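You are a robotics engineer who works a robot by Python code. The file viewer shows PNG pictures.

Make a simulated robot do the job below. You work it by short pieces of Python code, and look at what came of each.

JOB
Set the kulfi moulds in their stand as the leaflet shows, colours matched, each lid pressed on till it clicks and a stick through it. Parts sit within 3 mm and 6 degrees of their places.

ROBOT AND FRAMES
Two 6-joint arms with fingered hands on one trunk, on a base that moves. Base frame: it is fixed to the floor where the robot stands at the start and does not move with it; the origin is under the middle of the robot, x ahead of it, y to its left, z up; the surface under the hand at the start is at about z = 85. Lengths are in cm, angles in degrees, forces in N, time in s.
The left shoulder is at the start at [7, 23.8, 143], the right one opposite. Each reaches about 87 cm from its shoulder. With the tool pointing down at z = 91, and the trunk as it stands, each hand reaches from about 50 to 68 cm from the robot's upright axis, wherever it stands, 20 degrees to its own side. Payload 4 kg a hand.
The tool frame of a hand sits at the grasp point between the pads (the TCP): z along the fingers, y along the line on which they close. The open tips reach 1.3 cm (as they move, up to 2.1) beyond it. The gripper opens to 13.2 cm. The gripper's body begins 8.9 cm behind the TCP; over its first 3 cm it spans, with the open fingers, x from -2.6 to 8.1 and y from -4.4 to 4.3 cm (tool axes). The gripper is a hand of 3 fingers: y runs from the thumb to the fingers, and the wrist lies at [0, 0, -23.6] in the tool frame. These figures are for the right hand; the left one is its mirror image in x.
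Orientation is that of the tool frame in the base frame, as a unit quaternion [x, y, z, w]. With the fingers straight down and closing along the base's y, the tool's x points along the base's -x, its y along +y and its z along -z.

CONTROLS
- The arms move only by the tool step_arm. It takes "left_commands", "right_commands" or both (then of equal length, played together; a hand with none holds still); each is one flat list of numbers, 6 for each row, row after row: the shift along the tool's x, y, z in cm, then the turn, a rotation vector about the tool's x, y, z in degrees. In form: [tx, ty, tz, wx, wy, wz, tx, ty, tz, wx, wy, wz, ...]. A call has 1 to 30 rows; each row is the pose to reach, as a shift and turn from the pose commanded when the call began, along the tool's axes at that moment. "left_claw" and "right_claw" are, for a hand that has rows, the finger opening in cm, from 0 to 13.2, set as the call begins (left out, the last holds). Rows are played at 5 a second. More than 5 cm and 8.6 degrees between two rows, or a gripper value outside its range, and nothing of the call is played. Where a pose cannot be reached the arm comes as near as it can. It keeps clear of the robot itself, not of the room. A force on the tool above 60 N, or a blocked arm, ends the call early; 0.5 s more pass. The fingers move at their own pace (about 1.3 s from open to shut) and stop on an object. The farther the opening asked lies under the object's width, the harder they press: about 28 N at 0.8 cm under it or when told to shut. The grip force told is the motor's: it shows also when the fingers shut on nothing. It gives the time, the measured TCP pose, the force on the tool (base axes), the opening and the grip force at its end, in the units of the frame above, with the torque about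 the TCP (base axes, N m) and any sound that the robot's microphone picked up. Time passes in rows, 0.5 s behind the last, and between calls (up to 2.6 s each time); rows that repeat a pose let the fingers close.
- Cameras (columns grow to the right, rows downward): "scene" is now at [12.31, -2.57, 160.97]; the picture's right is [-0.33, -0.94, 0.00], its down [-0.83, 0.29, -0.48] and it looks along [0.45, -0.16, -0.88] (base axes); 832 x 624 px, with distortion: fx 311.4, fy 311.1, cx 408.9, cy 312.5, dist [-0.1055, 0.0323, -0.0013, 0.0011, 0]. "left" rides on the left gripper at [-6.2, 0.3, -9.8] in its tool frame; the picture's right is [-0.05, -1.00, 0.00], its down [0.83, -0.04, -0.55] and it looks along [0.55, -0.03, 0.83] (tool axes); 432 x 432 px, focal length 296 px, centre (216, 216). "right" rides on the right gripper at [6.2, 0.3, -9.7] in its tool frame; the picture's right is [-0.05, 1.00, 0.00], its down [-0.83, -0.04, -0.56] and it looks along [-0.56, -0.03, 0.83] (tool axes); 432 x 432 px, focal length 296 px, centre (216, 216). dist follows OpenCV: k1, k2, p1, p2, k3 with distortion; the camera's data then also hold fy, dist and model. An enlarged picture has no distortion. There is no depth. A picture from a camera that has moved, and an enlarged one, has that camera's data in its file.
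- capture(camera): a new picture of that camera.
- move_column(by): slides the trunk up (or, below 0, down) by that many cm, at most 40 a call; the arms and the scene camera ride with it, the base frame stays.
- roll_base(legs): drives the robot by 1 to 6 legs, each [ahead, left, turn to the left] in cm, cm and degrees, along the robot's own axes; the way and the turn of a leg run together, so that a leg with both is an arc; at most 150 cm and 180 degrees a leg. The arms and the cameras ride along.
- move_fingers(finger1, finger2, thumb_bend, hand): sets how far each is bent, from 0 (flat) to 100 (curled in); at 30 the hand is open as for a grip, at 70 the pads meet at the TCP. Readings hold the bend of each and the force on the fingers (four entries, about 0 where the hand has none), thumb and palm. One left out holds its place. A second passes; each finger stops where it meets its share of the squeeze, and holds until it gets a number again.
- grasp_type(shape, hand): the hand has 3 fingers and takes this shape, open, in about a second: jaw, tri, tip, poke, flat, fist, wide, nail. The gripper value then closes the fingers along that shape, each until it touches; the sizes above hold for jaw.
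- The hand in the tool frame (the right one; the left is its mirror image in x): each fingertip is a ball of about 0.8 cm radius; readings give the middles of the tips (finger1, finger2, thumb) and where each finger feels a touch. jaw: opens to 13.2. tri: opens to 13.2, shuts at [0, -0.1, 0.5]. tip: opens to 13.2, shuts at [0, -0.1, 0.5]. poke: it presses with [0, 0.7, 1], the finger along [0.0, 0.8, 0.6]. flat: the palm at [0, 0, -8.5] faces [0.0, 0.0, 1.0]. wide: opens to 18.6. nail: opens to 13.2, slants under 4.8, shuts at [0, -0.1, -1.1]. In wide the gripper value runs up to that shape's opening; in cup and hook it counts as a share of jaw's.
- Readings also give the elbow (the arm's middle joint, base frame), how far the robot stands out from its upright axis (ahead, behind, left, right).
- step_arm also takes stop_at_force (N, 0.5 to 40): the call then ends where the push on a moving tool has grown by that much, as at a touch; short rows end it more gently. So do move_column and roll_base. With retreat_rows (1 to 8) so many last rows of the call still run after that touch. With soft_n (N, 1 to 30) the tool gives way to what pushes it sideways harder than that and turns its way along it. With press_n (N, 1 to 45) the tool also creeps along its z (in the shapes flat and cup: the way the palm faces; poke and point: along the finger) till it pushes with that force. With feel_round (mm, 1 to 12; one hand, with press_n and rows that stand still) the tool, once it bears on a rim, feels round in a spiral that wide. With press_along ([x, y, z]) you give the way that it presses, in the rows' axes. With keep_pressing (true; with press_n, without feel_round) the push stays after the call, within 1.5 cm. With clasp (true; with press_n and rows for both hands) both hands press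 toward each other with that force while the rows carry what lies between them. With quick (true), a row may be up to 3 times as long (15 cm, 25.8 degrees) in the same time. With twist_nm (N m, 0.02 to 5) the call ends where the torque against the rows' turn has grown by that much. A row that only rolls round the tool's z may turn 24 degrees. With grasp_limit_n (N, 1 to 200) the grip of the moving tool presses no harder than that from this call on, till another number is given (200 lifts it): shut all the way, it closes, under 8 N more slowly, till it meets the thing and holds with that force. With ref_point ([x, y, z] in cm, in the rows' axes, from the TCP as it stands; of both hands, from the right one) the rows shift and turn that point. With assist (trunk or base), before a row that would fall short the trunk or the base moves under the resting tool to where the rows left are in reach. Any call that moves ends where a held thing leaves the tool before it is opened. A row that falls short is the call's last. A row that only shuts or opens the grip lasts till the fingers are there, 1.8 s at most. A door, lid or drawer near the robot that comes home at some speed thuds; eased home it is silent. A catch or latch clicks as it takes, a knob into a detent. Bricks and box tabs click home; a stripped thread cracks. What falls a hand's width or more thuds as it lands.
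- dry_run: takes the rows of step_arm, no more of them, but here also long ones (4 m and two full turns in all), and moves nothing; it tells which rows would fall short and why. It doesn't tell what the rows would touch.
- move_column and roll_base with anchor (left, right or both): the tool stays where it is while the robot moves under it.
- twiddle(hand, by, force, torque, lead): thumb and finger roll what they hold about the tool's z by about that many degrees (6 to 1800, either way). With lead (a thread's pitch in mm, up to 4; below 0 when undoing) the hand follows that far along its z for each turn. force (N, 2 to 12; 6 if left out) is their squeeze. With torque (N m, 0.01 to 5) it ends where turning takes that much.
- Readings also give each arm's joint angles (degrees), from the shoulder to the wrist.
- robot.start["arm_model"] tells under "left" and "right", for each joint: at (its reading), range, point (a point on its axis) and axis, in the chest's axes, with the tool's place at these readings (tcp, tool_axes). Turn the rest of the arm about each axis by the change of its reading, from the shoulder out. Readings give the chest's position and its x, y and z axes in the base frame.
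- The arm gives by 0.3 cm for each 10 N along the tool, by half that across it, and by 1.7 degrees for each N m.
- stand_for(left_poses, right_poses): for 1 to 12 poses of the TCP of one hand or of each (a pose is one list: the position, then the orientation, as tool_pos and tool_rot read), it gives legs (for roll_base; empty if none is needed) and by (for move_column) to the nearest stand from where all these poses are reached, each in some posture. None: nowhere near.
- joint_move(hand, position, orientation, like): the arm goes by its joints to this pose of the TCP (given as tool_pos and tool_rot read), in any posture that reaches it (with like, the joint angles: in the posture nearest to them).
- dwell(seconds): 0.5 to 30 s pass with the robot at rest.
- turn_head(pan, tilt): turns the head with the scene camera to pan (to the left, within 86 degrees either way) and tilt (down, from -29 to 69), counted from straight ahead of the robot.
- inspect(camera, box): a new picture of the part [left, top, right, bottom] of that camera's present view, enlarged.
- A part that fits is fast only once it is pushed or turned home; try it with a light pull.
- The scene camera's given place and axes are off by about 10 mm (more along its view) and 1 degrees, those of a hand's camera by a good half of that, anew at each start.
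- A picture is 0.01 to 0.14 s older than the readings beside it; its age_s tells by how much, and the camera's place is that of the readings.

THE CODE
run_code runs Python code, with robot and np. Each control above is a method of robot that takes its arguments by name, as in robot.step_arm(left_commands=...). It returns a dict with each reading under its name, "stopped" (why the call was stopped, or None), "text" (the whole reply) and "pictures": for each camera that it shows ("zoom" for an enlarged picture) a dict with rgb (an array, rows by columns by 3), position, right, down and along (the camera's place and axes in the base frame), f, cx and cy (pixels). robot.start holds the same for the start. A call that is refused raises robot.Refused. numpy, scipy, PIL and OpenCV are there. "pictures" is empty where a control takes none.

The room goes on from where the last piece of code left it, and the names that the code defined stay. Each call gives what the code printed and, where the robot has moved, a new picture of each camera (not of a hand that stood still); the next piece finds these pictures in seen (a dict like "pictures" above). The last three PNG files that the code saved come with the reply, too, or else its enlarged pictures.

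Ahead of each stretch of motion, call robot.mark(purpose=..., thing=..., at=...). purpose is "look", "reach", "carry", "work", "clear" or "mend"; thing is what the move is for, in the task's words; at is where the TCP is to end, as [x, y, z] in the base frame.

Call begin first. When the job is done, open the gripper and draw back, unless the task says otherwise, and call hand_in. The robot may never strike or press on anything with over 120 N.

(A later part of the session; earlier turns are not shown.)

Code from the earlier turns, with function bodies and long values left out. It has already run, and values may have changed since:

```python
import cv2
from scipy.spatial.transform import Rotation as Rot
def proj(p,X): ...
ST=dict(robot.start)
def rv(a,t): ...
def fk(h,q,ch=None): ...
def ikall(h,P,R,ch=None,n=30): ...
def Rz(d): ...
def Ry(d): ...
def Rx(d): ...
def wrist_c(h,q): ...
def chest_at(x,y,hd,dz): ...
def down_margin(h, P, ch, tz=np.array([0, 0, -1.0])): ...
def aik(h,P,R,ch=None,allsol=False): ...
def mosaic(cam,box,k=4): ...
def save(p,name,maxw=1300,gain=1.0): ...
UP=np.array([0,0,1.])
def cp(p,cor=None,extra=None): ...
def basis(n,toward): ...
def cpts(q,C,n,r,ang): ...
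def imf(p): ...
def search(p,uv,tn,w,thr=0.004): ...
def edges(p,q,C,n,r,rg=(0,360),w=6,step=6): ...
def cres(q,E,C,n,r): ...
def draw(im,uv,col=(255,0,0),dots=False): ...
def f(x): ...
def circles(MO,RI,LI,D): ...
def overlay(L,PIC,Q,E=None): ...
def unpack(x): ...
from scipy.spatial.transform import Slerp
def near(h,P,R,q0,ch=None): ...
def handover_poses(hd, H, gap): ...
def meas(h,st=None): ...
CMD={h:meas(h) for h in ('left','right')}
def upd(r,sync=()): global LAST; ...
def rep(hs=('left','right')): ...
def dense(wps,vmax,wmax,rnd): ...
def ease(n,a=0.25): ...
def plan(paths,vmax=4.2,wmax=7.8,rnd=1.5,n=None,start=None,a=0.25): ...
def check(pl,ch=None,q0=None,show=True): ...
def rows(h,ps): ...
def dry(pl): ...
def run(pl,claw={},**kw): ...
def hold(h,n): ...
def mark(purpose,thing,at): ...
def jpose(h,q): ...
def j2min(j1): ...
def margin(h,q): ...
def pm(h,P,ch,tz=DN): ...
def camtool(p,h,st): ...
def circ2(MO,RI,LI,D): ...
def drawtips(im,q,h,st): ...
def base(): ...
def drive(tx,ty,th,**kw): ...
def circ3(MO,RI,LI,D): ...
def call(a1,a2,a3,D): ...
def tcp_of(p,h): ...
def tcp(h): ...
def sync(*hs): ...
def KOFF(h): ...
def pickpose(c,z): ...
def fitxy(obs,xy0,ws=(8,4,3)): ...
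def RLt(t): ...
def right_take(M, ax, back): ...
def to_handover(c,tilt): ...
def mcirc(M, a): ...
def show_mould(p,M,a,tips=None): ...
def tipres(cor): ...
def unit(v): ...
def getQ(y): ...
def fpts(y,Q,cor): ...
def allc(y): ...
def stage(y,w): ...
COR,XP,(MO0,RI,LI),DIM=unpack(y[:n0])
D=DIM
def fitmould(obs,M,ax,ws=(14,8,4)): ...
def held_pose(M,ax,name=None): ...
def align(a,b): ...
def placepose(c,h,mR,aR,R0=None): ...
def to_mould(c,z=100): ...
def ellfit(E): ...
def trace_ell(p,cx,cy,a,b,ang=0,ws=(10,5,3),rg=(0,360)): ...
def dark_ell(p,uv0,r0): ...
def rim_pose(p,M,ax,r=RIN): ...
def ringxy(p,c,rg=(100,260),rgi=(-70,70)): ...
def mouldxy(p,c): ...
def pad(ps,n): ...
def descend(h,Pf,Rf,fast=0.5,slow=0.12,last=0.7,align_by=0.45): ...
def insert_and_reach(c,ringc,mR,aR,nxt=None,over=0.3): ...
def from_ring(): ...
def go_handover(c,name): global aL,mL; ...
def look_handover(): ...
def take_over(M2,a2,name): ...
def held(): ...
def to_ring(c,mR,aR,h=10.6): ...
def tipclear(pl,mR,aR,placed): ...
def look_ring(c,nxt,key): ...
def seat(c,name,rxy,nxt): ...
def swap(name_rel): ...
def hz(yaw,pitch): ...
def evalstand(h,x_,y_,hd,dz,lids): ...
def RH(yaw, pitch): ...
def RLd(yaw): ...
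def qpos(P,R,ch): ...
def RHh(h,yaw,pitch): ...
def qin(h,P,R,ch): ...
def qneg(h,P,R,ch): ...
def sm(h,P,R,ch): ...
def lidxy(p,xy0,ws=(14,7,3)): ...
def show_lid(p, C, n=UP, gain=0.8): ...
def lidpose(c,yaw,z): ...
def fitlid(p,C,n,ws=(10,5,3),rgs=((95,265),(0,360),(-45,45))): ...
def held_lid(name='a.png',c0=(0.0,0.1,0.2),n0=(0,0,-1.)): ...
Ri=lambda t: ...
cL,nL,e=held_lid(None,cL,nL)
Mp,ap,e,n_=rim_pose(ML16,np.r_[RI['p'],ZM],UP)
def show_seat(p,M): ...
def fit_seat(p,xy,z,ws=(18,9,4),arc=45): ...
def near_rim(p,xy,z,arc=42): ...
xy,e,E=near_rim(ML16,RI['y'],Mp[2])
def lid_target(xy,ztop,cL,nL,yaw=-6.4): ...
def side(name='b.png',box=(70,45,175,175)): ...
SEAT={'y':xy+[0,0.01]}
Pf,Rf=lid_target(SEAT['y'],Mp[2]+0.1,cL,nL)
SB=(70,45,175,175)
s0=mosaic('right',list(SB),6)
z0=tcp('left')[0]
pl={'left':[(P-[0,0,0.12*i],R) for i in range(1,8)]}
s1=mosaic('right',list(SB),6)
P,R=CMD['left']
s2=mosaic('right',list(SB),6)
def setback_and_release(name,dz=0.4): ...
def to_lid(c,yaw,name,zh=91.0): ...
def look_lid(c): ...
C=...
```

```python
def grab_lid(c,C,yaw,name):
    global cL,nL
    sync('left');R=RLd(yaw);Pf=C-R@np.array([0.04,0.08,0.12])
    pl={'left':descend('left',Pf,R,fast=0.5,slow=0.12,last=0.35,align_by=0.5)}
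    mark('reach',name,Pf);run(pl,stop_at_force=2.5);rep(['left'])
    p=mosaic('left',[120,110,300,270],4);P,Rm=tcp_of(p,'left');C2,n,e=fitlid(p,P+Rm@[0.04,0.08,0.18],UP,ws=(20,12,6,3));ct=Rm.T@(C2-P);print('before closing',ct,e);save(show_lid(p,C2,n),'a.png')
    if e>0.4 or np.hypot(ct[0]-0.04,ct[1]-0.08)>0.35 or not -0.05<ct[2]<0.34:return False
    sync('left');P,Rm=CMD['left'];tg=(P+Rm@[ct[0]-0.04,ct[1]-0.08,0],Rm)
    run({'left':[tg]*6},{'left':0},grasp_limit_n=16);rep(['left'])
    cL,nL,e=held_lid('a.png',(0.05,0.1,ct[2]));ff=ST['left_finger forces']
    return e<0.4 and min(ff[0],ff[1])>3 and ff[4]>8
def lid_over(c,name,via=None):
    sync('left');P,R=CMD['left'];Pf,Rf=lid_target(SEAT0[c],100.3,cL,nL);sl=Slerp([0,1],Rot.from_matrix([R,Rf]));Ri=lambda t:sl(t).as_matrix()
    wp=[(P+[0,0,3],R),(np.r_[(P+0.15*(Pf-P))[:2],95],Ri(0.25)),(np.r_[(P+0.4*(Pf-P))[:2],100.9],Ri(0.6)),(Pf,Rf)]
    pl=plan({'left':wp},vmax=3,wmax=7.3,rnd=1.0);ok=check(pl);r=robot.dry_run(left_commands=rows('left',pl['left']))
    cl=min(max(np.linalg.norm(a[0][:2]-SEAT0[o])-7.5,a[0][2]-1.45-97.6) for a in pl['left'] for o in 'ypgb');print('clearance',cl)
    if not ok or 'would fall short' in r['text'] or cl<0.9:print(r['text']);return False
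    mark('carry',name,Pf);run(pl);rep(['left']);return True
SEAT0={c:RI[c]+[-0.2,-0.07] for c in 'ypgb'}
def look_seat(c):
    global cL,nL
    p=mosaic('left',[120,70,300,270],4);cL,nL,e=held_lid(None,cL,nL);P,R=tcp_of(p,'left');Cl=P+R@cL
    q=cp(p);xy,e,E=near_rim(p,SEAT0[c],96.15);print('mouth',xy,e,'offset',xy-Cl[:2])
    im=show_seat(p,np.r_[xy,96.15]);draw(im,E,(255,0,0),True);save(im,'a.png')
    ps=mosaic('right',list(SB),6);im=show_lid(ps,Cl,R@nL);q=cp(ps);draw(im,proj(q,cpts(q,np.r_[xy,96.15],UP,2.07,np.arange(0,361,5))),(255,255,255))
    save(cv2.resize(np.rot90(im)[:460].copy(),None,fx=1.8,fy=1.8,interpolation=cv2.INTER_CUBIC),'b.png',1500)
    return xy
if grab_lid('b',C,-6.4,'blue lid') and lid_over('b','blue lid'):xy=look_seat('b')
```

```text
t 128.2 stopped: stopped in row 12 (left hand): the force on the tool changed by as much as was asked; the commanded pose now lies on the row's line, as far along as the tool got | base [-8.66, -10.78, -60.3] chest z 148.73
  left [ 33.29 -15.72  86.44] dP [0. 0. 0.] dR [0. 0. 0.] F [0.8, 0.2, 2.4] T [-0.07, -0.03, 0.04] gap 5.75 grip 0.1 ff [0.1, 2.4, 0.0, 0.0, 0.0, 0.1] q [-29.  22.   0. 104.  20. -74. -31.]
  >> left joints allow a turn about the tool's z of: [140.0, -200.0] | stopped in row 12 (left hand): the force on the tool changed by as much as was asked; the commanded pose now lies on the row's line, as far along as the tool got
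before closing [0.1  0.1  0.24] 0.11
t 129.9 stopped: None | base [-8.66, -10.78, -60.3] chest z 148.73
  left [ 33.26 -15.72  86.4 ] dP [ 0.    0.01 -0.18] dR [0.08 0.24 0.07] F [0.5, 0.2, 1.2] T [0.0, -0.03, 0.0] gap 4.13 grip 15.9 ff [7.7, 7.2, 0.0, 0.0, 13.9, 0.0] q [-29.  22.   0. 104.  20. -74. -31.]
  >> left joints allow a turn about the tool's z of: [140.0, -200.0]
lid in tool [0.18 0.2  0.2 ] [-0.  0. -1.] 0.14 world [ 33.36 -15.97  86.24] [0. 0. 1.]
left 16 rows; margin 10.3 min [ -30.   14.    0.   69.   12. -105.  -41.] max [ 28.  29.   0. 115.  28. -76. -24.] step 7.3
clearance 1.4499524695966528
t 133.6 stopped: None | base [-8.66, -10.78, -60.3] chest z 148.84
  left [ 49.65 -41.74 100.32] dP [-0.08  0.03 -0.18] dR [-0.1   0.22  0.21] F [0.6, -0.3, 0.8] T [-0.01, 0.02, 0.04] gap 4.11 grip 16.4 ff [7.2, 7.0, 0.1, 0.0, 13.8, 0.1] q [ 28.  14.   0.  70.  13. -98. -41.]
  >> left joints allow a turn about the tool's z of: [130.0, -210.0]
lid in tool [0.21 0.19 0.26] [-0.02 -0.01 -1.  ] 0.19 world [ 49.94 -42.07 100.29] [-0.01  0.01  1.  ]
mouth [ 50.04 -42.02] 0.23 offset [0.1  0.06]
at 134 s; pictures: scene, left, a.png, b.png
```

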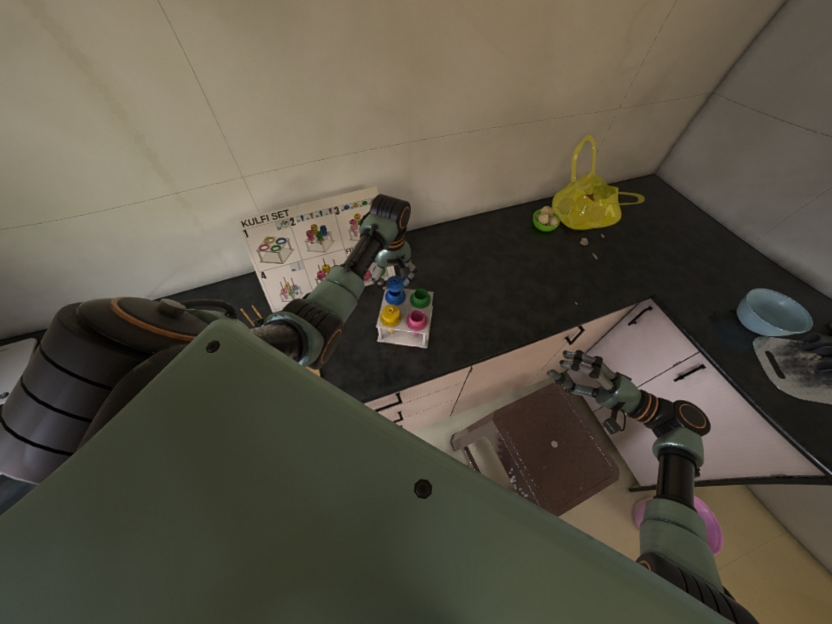

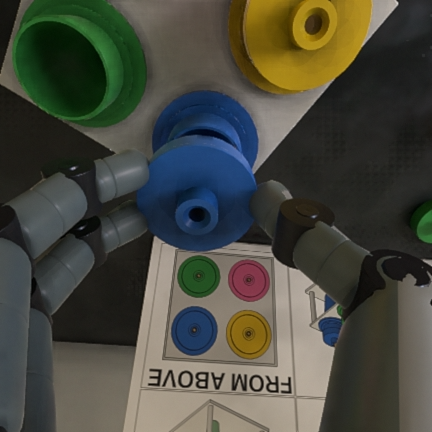

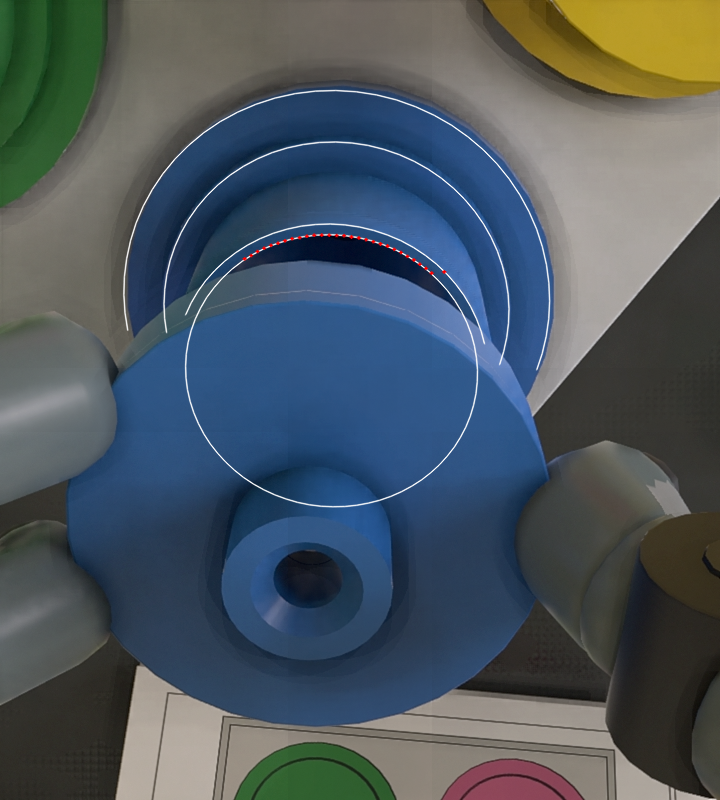

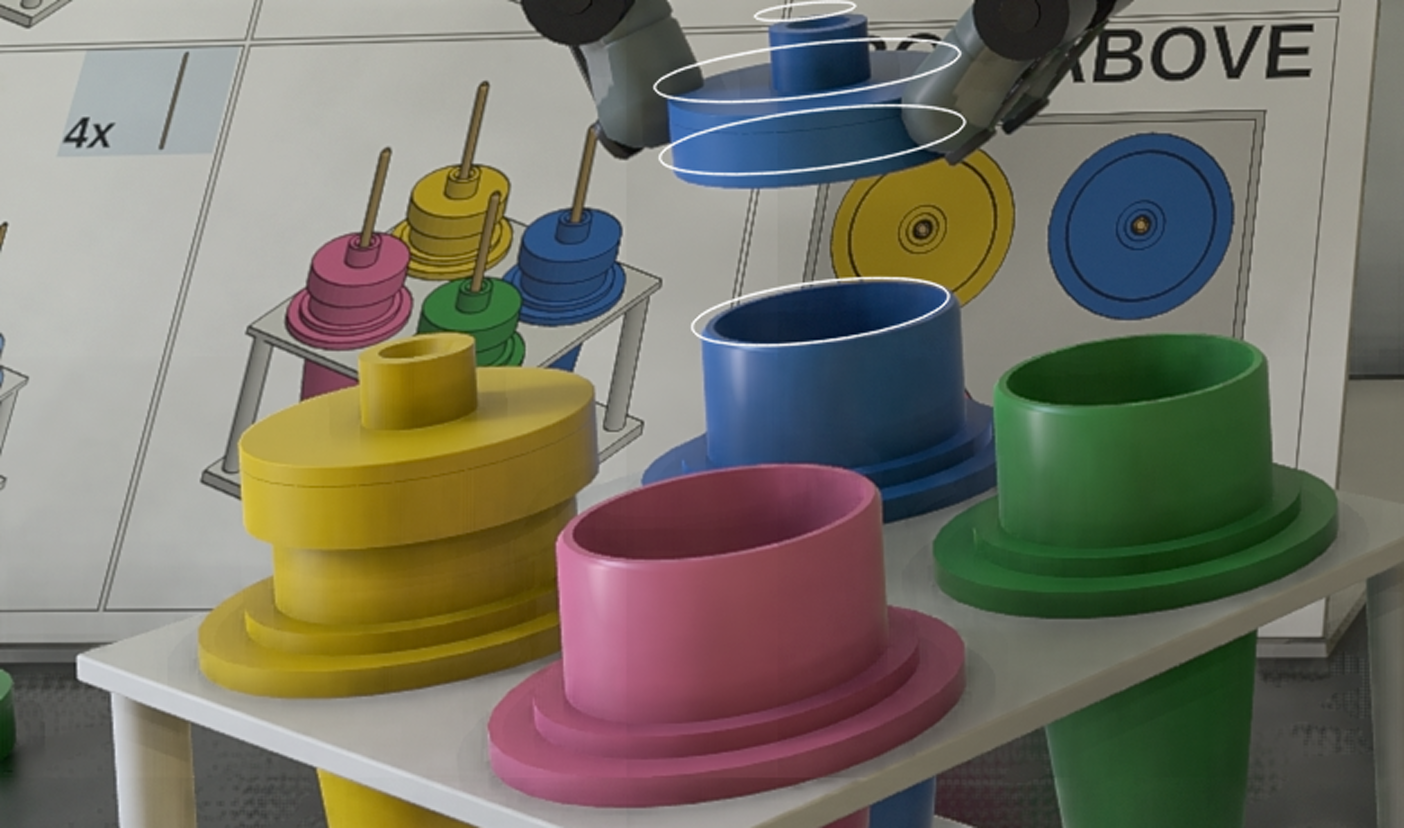

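```python
def press_lid(c,name,xy,zm):
    sync('left');Pf,Rf=lid_target(xy,zm-0.25,cL,nL)
    pl={'left':descend('left',Pf,Rf,fast=0.5,slow=0.13,last=1.5,align_by=0.45)};check(pl)
    mark('work',name,Pf+[0,0,0.6]);run(pl,stop_at_force=10);rep(['left']);snapped='snap' in LAST['text'] or 'click' in LAST['text']
    c2,n2,e=held_lid(None,cL,nL);return snapped
def pull_check(name):
    s1=mosaic('right',list(SB),6);sync('left');P,R=CMD['left'];mark('work',name,P+[0,0,0.45])
    run({'left':[(P+[0,0,0.25],R),(P+[0,0,0.45],R)]});rep(['left']);s2=mosaic('right',list(SB),6)
    save(np.vstack([np.rot90(s['rgb'])[100:520] for s in (s1,s2)]).copy(),'a.png',gain=1.5)
pg=mosaic('left',[0,0,150,135],4);Mg,ag,e,n_=rim_pose(pg,np.r_[SEAT0['g'],96.2],UP);print(Mg,ag,e,n_)
p=mosaic('left',[120,70,300,270],4);xy,e,E=near_rim(p,xy,Mg[2]);print(xy,e)
if e<0.5 and abs(Mg[2]-96.25)<0.25:
    SEAT['b']=xy
    if press_lid('b','blue lid',xy,Mg[2]):pull_check('blue lid')
    else:side('a.png')
```

```text
[ 45.34 -47.85  96.18] [ 0. -0.  1.] 0.15 90
[ 50.03 -42.02] 0.22
left 18 rows; margin 17.6 min [ 28.  13.   0.  60.  12. -97. -43.] max [ 29.  14.   0.  68.  13. -91. -41.] step 1.3
t 137.7 stopped: stopped in row 18 (left hand): the force on the tool changed by as much as was asked; the commanded pose now lies on the row's line, as far along as the tool got | base [-8.66, -10.78, -60.3] chest z 148.79
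  left [ 49.88 -41.71  96.64] dP [0. 0. 0.] dR [0. 0. 0.] F [-0.5, 1.5, 3.3] T [0.02, -0.03, 0.02] gap 4.11 grip 16.1 ff [7.4, 7.5, 0.0, 0.0, 15.1, 0.0] q [ 29.  14.   0.  62.  12. -92. -43.]
  >> left joints allow a turn about the tool's z of: [130.0, -210.0] | heard: snap | stopped in row 18 (left hand): the force on the tool changed by as much as was asked; the commanded pose now lies on the row's line, as far along as the tool got
lid in tool [0.2  0.17 0.2 ] [-0.01 -0.01 -1.  ] 0.17 world [ 50.12 -41.93  96.59] [0. 0. 1.]
t 138.5 stopped: None | base [-8.66, -10.78, -60.3] chest z 148.84
  left [ 49.86 -41.77  97.07] dP [-0.08 -0.03 -0.18] dR [0.06 0.13 0.17] F [-0.8, -0.6, 0.3] T [0.0, -0.02, 0.02] gap 4.05 grip 16.2 ff [7.2, 7.1, 0.0, 0.1, 13.8, 0.0] q [ 28.  14.   0.  62.  13. -92. -43.]
  >> left joints allow a turn about the tool's z of: [130.0, -210.0]
at 138 s; pictures: scene, left, a.png
```

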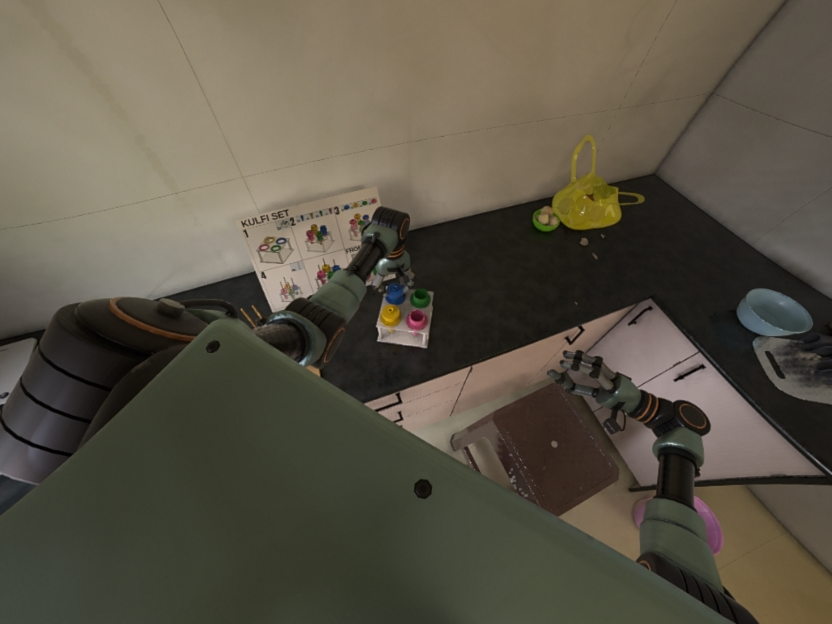

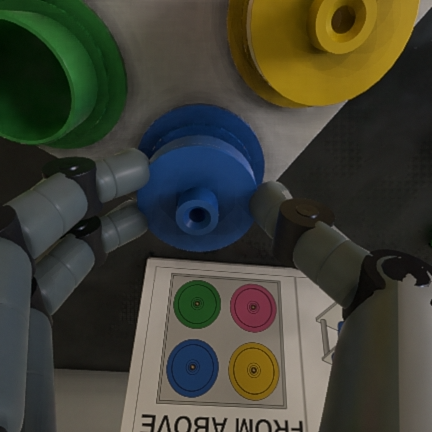

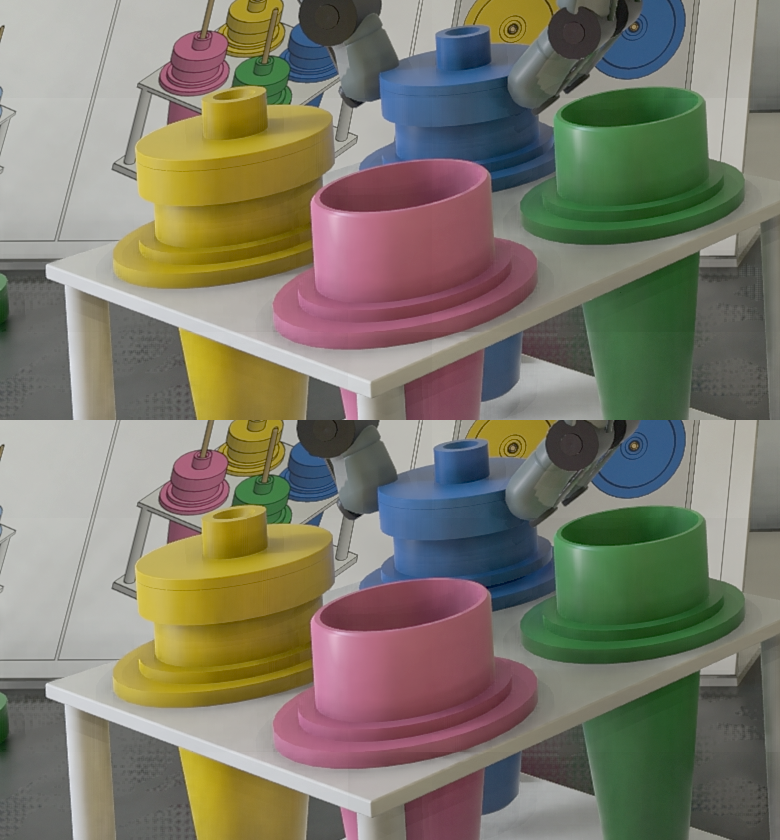

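```python
setback_and_release('blue lid',0.33)
if to_lid('g',-35,'green lid'):C,e=look_lid('g')
```

```text
t 139.2 stopped: None | base [-8.66, -10.78, -60.3] chest z 148.85
  left [ 49.98 -41.76  96.76] dP [-0.07  0.06 -0.02] dR [ 0.07 -0.02  0.1 ] F [0.4, 0.3, 1.5] T [0.03, -0.03, -0.03] gap 4.05 grip 15.9 ff [7.2, 7.2, 0.0, 0.0, 14.6, 0.0] q [ 28.  14.   0.  62.  12. -92. -43.]
  >> left joints allow a turn about the tool's z of: [130.0, -210.0]
t 140.3 stopped: None | base [-8.66, -10.78, -60.3] chest z 148.84
  left [ 49.85 -41.8   96.7 ] dP [-0.2   0.02 -0.08] dR [-0.16 -0.01 -0.13] F [0.9, 0.0, 0.3] T [0.01, 0.0, 0.01] gap 5.72 grip 0.1 ff [0.0, 0.0, 0.1, 0.0, 0.0, 0.1] q [ 28.  14.   0.  62.  12. -92. -43.]
  >> left joints allow a turn about the tool's z of: [130.0, -210.0]
left 14 rows; margin 16.6 min [  9.  14.   0.  56.  12. -98. -86.] max [ 28.  42.   0.  77.  42. -75. -42.] step 5.5
[[ 49.88 -41.8   97.53]
 [ 49.92 -41.73  99.13]
 [ 50.58 -40.5  100.28]
 [ 51.94 -37.96 100.37]
 [ 53.31 -35.38 100.41]
 [ 54.69 -32.81 100.46]
 [ 56.04 -30.28 100.24]]
t 144.2 stopped: None | base [-8.66, -10.78, -60.3] chest z 148.92
  left [ 62.   -19.08  91.08] dP [0.01 0.05 0.08] dR [0.29 0.15 0.2 ] F [-0.4, 0.1, -0.2] T [-0.03, 0.01, -0.04] gap 5.72 grip 0.0 ff [0.0, 0.0, 0.0, 0.0, 0.0, 0.0] q [ 12.  40.   0.  56.  40. -76. -86.]
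  >> left joints allow a turn about the tool's z of: [80.0, -250.0]
lid g [ 61.95 -19.21] 0.18 [ 61.95 -19.21  86.21] [ 0. -0.  1.] 0.1 was [ 61.95 -19.19]
at 144 s; pictures: scene, left, a.png
```

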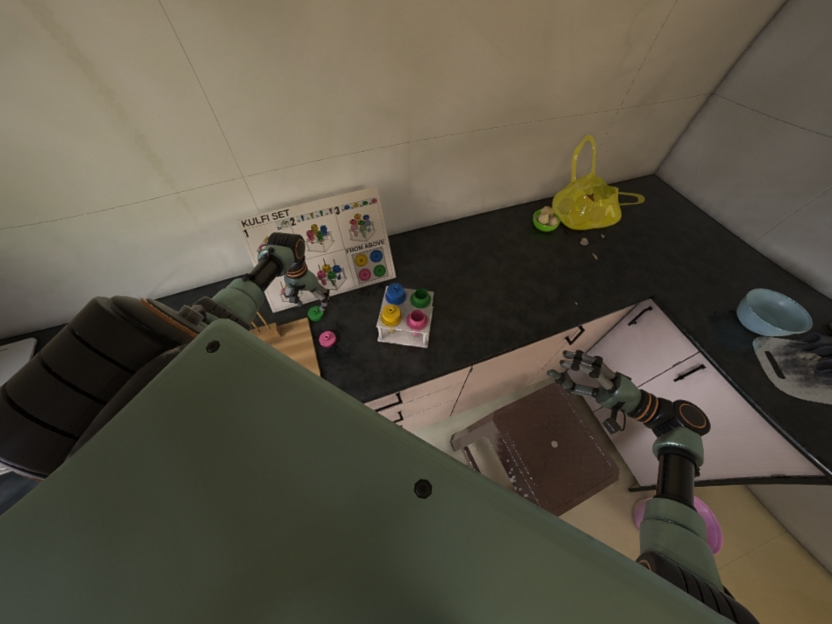

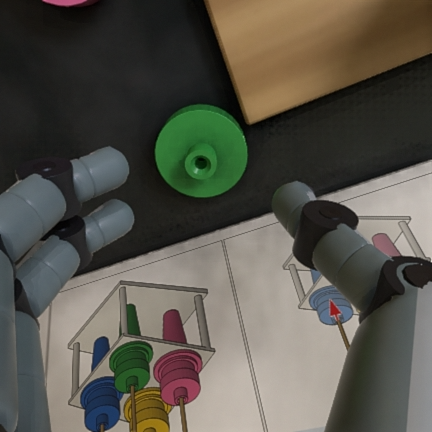

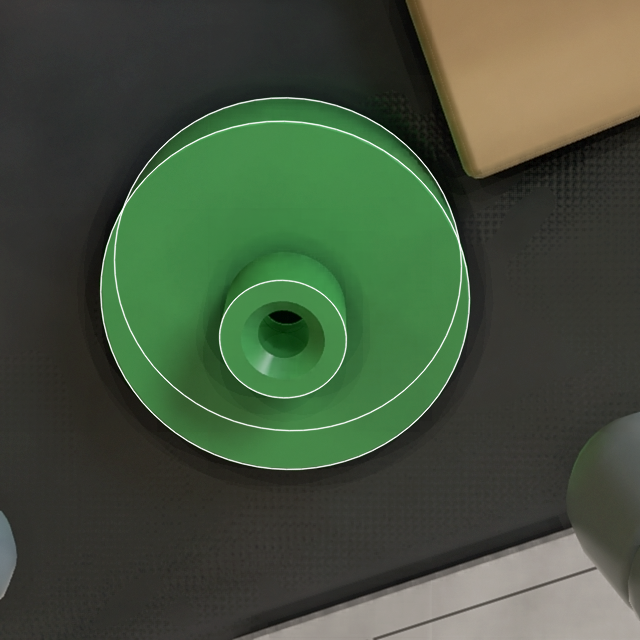

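```python
SEAT0['g']=np.array([45.33,-47.8])
if grab_lid('g',C,-35,'green lid') and lid_over('g','green lid'):xy=look_seat('g')
```

```text
t 147.4 stopped: stopped in row 13 (left hand): the force on the tool changed by as much as was asked; the commanded pose now lies on the row's line, as far along as the tool got | base [-8.66, -10.78, -60.3] chest z 148.92
  left [ 61.95 -19.06  86.49] dP [0. 0. 0.] dR [0. 0. 0.] F [-1.0, 0.2, 1.4] T [0.0, 0.03, 0.0] gap 5.72 grip 0.2 ff [1.4, 0.4, 0.1, 0.0, 0.1, 0.0] q [ 18.  35.   0.  40.  37. -67. -94.]
  >> left joints allow a turn about the tool's z of: [80.0, -260.0] | stopped in row 13 (left hand): the force on the tool changed by as much as was asked; the commanded pose now lies on the row's line, as far along as the tool got
before closing [-0.01  0.03  0.18] 0.16
t 149.6 stopped: None | base [-8.66, -10.78, -60.3] chest z 148.93
  left [ 61.88 -18.98  86.35] dP [-0.11  0.21 -0.09] dR [-0.   -0.01  0.1 ] F [1.3, -0.5, 2.3] T [0.02, 0.01, 0.01] gap 4.1 grip 16.2 ff [9.4, 8.0, 0.0, 0.0, 15.5, 0.0] q [ 18.  35.   0.  41.  37. -67. -93.]
  >> left joints allow a turn about the tool's z of: [80.0, -260.0]
lid in tool [-0.    0.2   0.21] [ 0.01  0.   -1.  ] 0.17 world [ 61.77 -19.35  86.35] [0. 0. 1.]
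left 17 rows; margin 15.9 min [ 10.   5.   0.  45.   4. -99. -91.] max [ 33.  38.   0.  79.  39. -69. -38.] step 6.6
clearance 1.4622186252954634
t 154.0 stopped: None | base [-8.66, -10.78, -60.3] chest z 148.86
  left [ 45.26 -47.57 100.23] dP [-0.09  0.03 -0.28] dR [0.1  0.08 0.09] F [0.2, -0.6, 0.6] T [0.0, 0.04, -0.02] gap 4.06 grip 16.6 ff [7.1, 7.1, 0.0, 0.0, 12.5, 0.0] q [ 33.   6.   0.  64.   5. -96. -38.]
  >> left joints allow a turn about the tool's z of: [130.0, -210.0]
lid in tool [-0.    0.11  0.29] [ 0.01 -0.04 -1.  ] 0.41 world [ 45.46 -47.67 100.07] [0.01 0.03 1.  ]
mouth [ 45.47 -47.62] 0.21 offset [0.01 0.05]
at 154 s; pictures: scene, left, a.png, b.png
```

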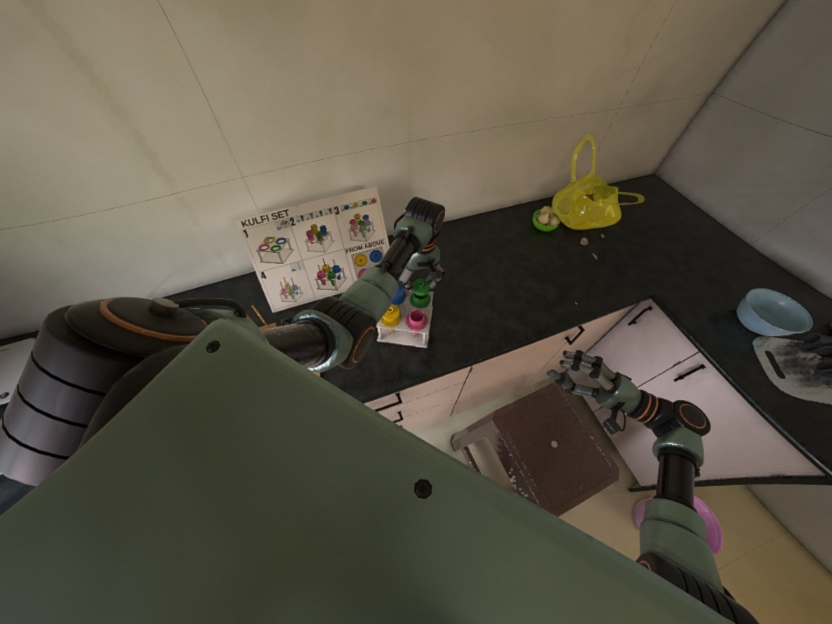

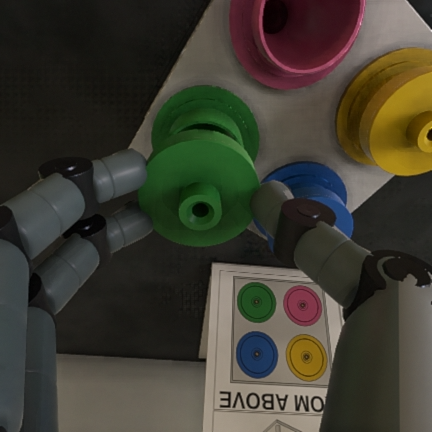

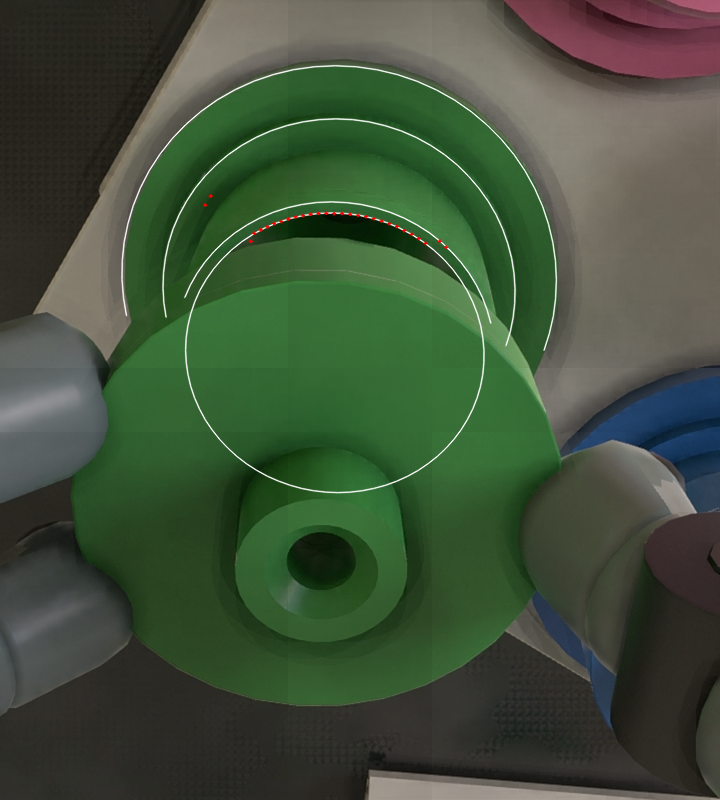

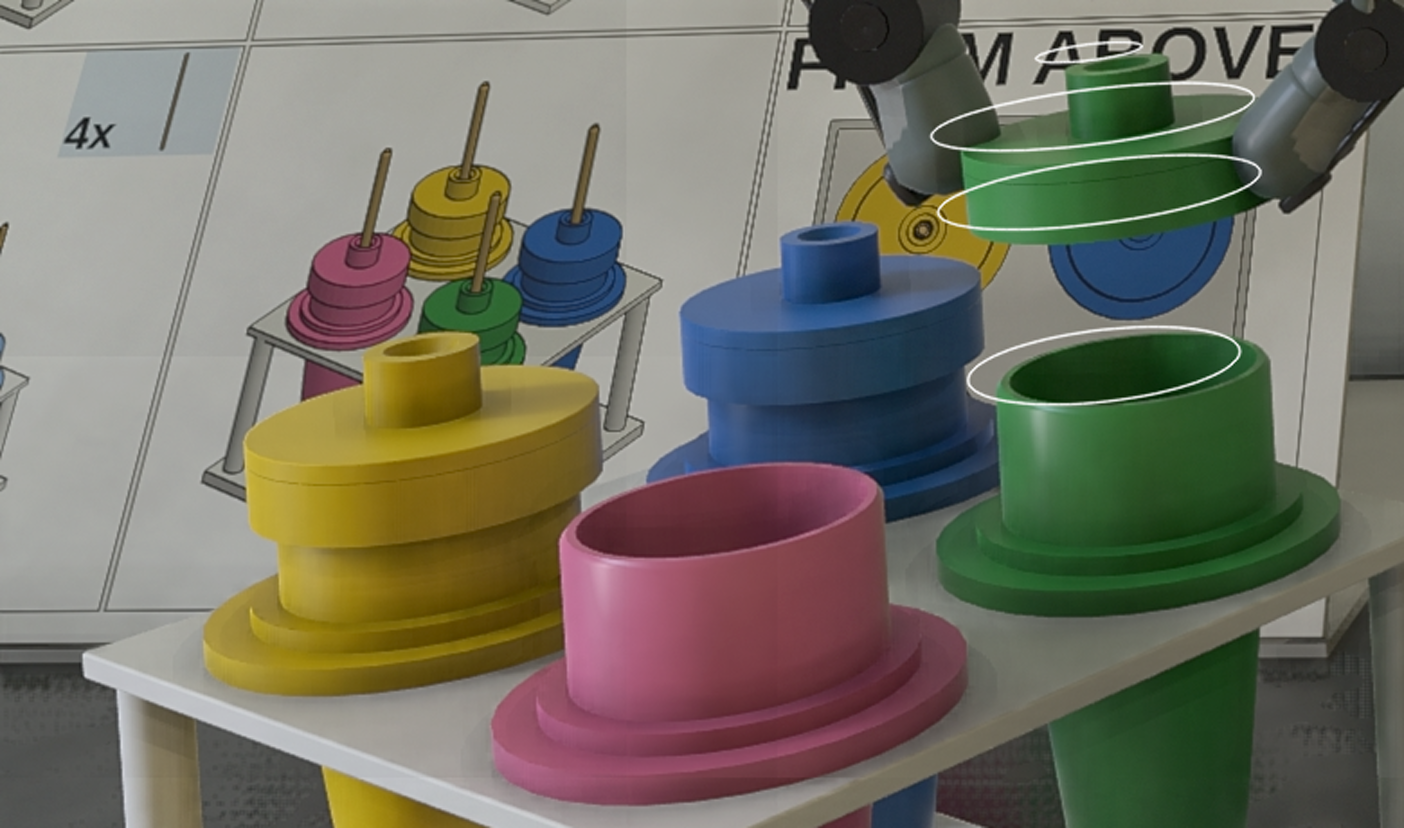

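```python
xy=xy+[-0.04,0];SEAT['g']=xy
if press_lid('g','green lid',xy,96.22):pull_check('green lid')
else:side('a.png')
```

```text
left 17 rows; margin 18.8 min [ 33.   4.   0.  54.   1. -96. -39.] max [ 34.   5.   0.  63.   4. -89. -38.] step 1.5
t 158.1 stopped: stopped in row 17 (left hand): the force on the tool changed by as much as was asked; the commanded pose now lies on the row's line, as far along as the tool got | base [-8.66, -10.78, -60.3] chest z 148.85
  left [ 45.45 -47.58  96.83] dP [0. 0. 0.] dR [0. 0. 0.] F [0.6, -0.9, 2.0] T [0.06, 0.0, 0.02] gap 4.06 grip 15.7 ff [7.6, 7.4, 0.1, 0.0, 14.0, 0.1] q [ 34.   4.   0.  55.   1. -90. -38.]
  >> left joints allow a turn about the tool's z of: [130.0, -210.0] | heard: snap | stopped in row 17 (left hand): the force on the tool changed by as much as was asked; the commanded pose now lies on the row's line, as far along as the tool got
lid in tool [-0.02  0.09  0.28] [ 0.02 -0.04 -1.  ] 0.18 world [ 45.52 -47.62  96.6 ] [0.   0.01 1.  ]
t 158.8 stopped: None | base [-8.66, -10.78, -60.3] chest z 148.86
  left [ 45.47 -47.54  97.01] dP [-0.07  0.01 -0.32] dR [-0.04  0.1  -0.08] F [-0.4, 0.3, 0.1] T [-0.05, 0.0, -0.02] gap 4.05 grip 15.5 ff [7.2, 7.0, 0.0, 0.0, 12.5, 0.1] q [ 34.   4.   0.  56.   2. -91. -38.]
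  >> left joints allow a turn about the tool's z of: [130.0, -210.0]
at 159 s; pictures: scene, left, a.png
```

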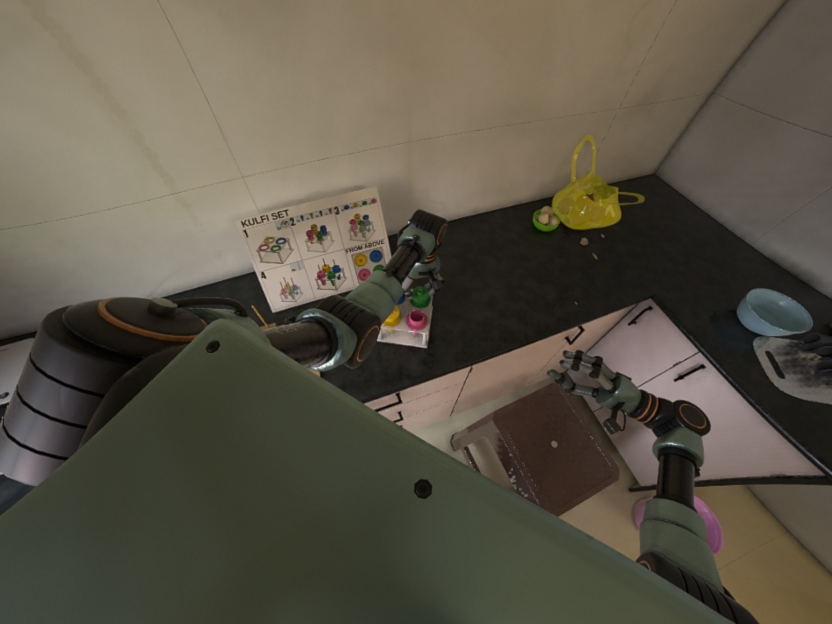

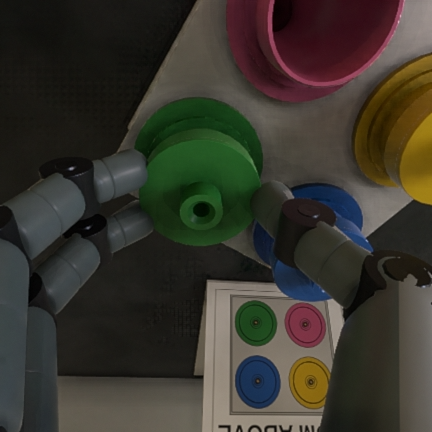

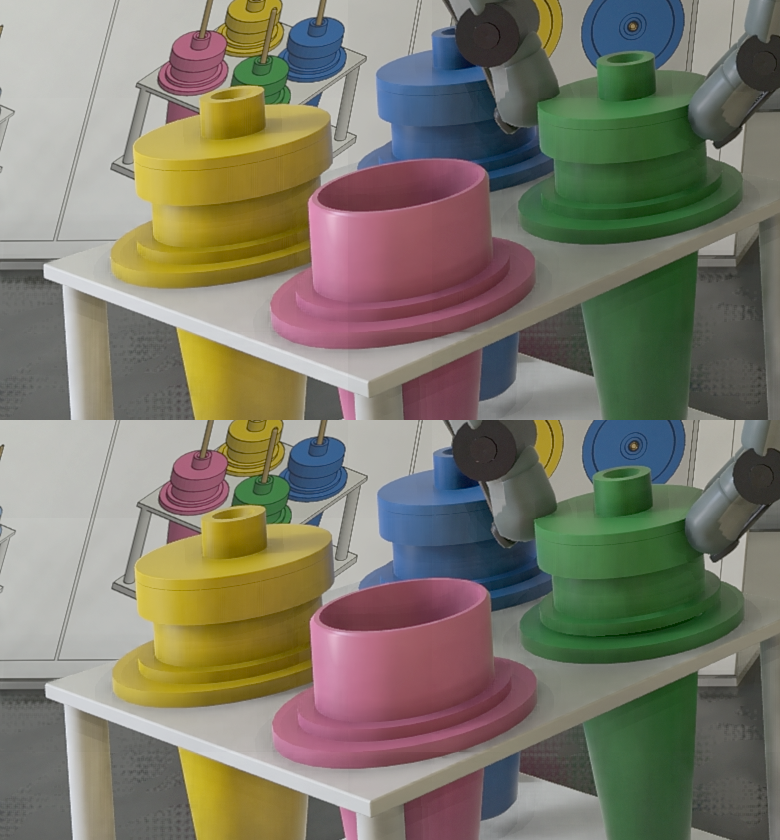

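```python
setback_and_release('green lid',0.28)
if to_lid('p',-55,'pink lid'):C,e=look_lid('p')
```

```text
t 159.5 stopped: None | base [-8.66, -10.78, -60.3] chest z 148.86
  left [ 45.44 -47.56  97.02] dP [ 0.11 -0.14  0.28] dR [ 0.03 -0.04 -0.11] F [1.0, -0.3, 0.9] T [0.02, 0.02, 0.0] gap 4.05 grip 15.6 ff [7.2, 7.1, 0.0, 0.0, 13.1, 0.0] q [ 34.   4.   0.  55.   2. -90. -38.]
  >> left joints allow a turn about the tool's z of: [130.0, -210.0]
t 160.7 stopped: None | base [-8.66, -10.78, -60.3] chest z 148.86
  left [ 45.4  -47.59  96.97] dP [ 0.07 -0.17  0.23] dR [ 0.03 -0.04 -0.11] F [0.9, 1.0, 1.0] T [-0.01, 0.03, 0.01] gap 5.74 grip 0.0 ff [0.0, 0.0, 0.0, 0.1, 0.0, 0.0] q [ 34.   4.   0.  55.   2. -90. -38.]
  >> left joints allow a turn about the tool's z of: [130.0, -210.0]
left 15 rows; margin 12.9 min [  -8.    4.    0.   57.    1. -102.  -88.] max [ 34.  41.   0.  92.  41. -77. -38.] step 6.8
[[ 45.48 -47.69  97.69]
 [ 45.5  -47.58  99.22]
 [ 45.79 -46.21 100.28]
 [ 46.39 -43.34 100.36]
 [ 47.   -40.42 100.4 ]
 [ 47.62 -37.49 100.44]
 [ 48.23 -34.57 100.46]]
t 164.7 stopped: None | base [-8.66, -10.78, -60.3] chest z 148.76
  left [ 51.63 -18.64  91.1 ] dP [0.12 0.32 0.1 ] dR [0.21 0.15 0.23] F [0.0, -0.7, -0.8] T [0.02, 0.01, 0.0] gap 5.74 grip 0.1 ff [0.0, 0.0, 0.0, 0.1, 0.0, 0.1] q [ -8.  39.   0.  84.  40. -78. -88.]
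  >> left joints allow a turn about the tool's z of: [80.0, -260.0]
lid p [ 51.48 -19.21] 0.61 [ 51.44 -19.14  86.37] [ 0. -0.  1.] 0.11 was [ 51.45 -19.  ]
at 165 s; pictures: scene, left, a.png
```

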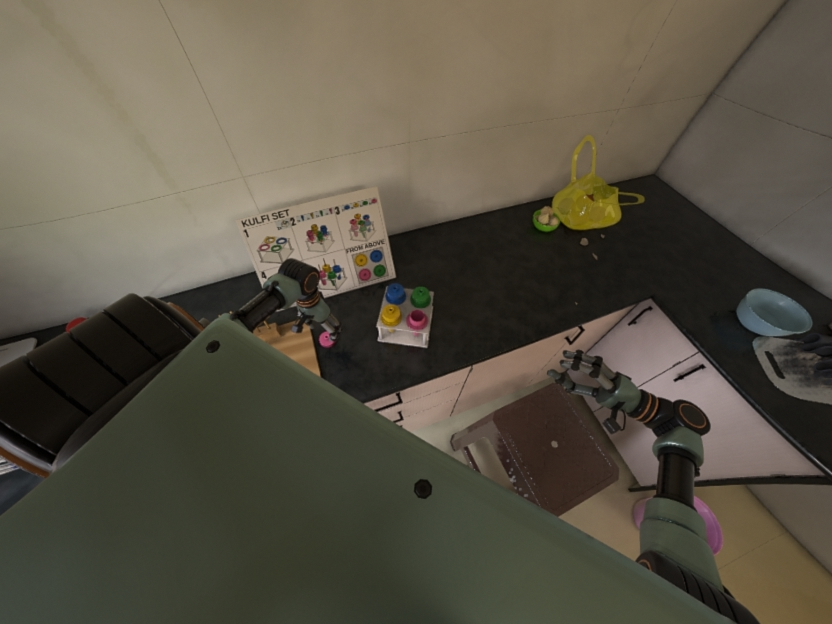

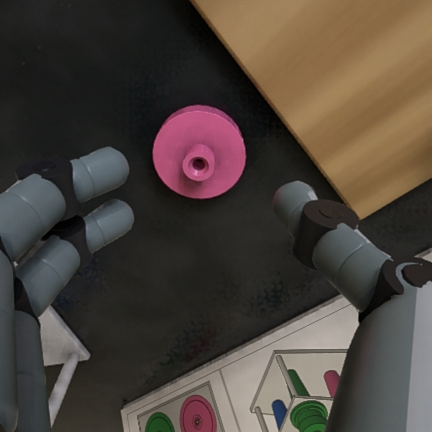

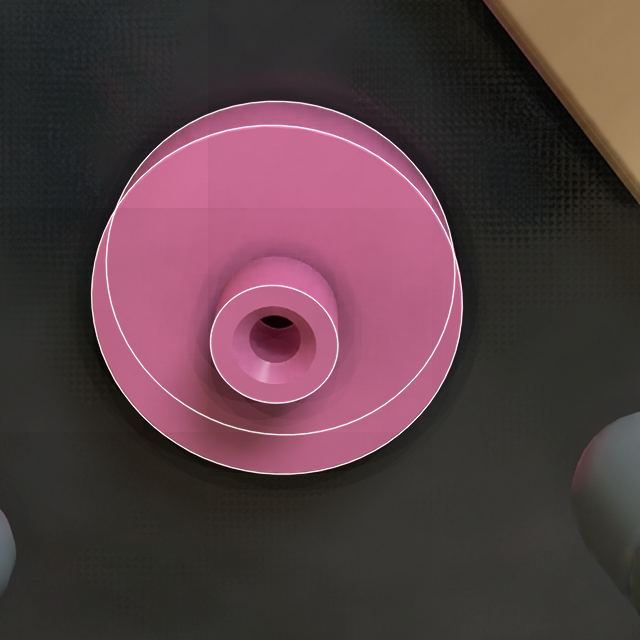

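```python
SEAT0['p']=np.array([39.55,-43.1])
if grab_lid('p',C,-55,'pink lid') and lid_over('p','pink lid'):xy=look_seat('p')
```

```text
t 167.5 stopped: None | base [-8.66, -10.78, -60.3] chest z 148.8
  left [ 51.23 -19.01  86.33] dP [-0.25  0.05 -0.16] dR [ 0.26  0.25 -0.44] F [0.1, -0.1, 2.6] T [-0.06, 0.02, -0.02] gap 5.75 grip 0.1 ff [0.0, 1.8, 0.1, 0.0, 0.0, 0.1] q [ -4.  33.   0.  74.  35. -73. -94.]
  >> left joints allow a turn about the tool's z of: [70.0, -260.0]
before closing [ 0.08 -0.1   0.22] 0.17
t 169.2 stopped: None | base [-8.66, -10.78, -60.3] chest z 148.79
  left [ 51.33 -19.04  86.34] dP [-0.07 -0.05 -0.1 ] dR [ 0.03  0.14 -0.07] F [-0.4, -0.6, 1.9] T [-0.04, 0.06, -0.03] gap 4.16 grip 16.5 ff [6.9, 8.4, 0.0, 0.0, 13.5, 0.0] q [ -4.  34.   0.  74.  35. -73. -94.]
  >> left joints allow a turn about the tool's z of: [70.0, -260.0]
lid in tool [0.04 0.17 0.18] [-0.  0. -1.] 0.19 world [ 51.29 -19.15  86.27] [ 0. -0.  1.]
left 15 rows; margin 9.9 min [  -6.    3.    0.   76.    3. -105.  -93.] max [ 19.  38.   0.  99.  38. -74. -36.] step 7.8
clearance 1.434373167528605
t 173.3 stopped: None | base [-8.66, -10.78, -60.3] chest z 148.79
  left [ 39.58 -42.83 100.27] dP [ 0.05  0.09 -0.21] dR [-0.17 -0.24 -0.37] F [0.3, -0.2, 0.2] T [-0.03, -0.02, -0.01] gap 4.07 grip 16.0 ff [7.0, 7.6, 0.0, 0.1, 13.8, 0.0] q [  18.    3.    0.   86.    3. -104.  -37.]
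  >> left joints allow a turn about the tool's z of: [130.0, -200.0]
lid in tool [0.07 0.11 0.27] [-0.02 -0.02 -1.  ] 0.17 world [ 39.72 -42.97 100.12] [-0.03  0.02  1.  ]
mouth [ 39.69 -43.03] 0.25 offset [-0.02 -0.06]
at 173 s; pictures: scene, left, a.png, b.png
```

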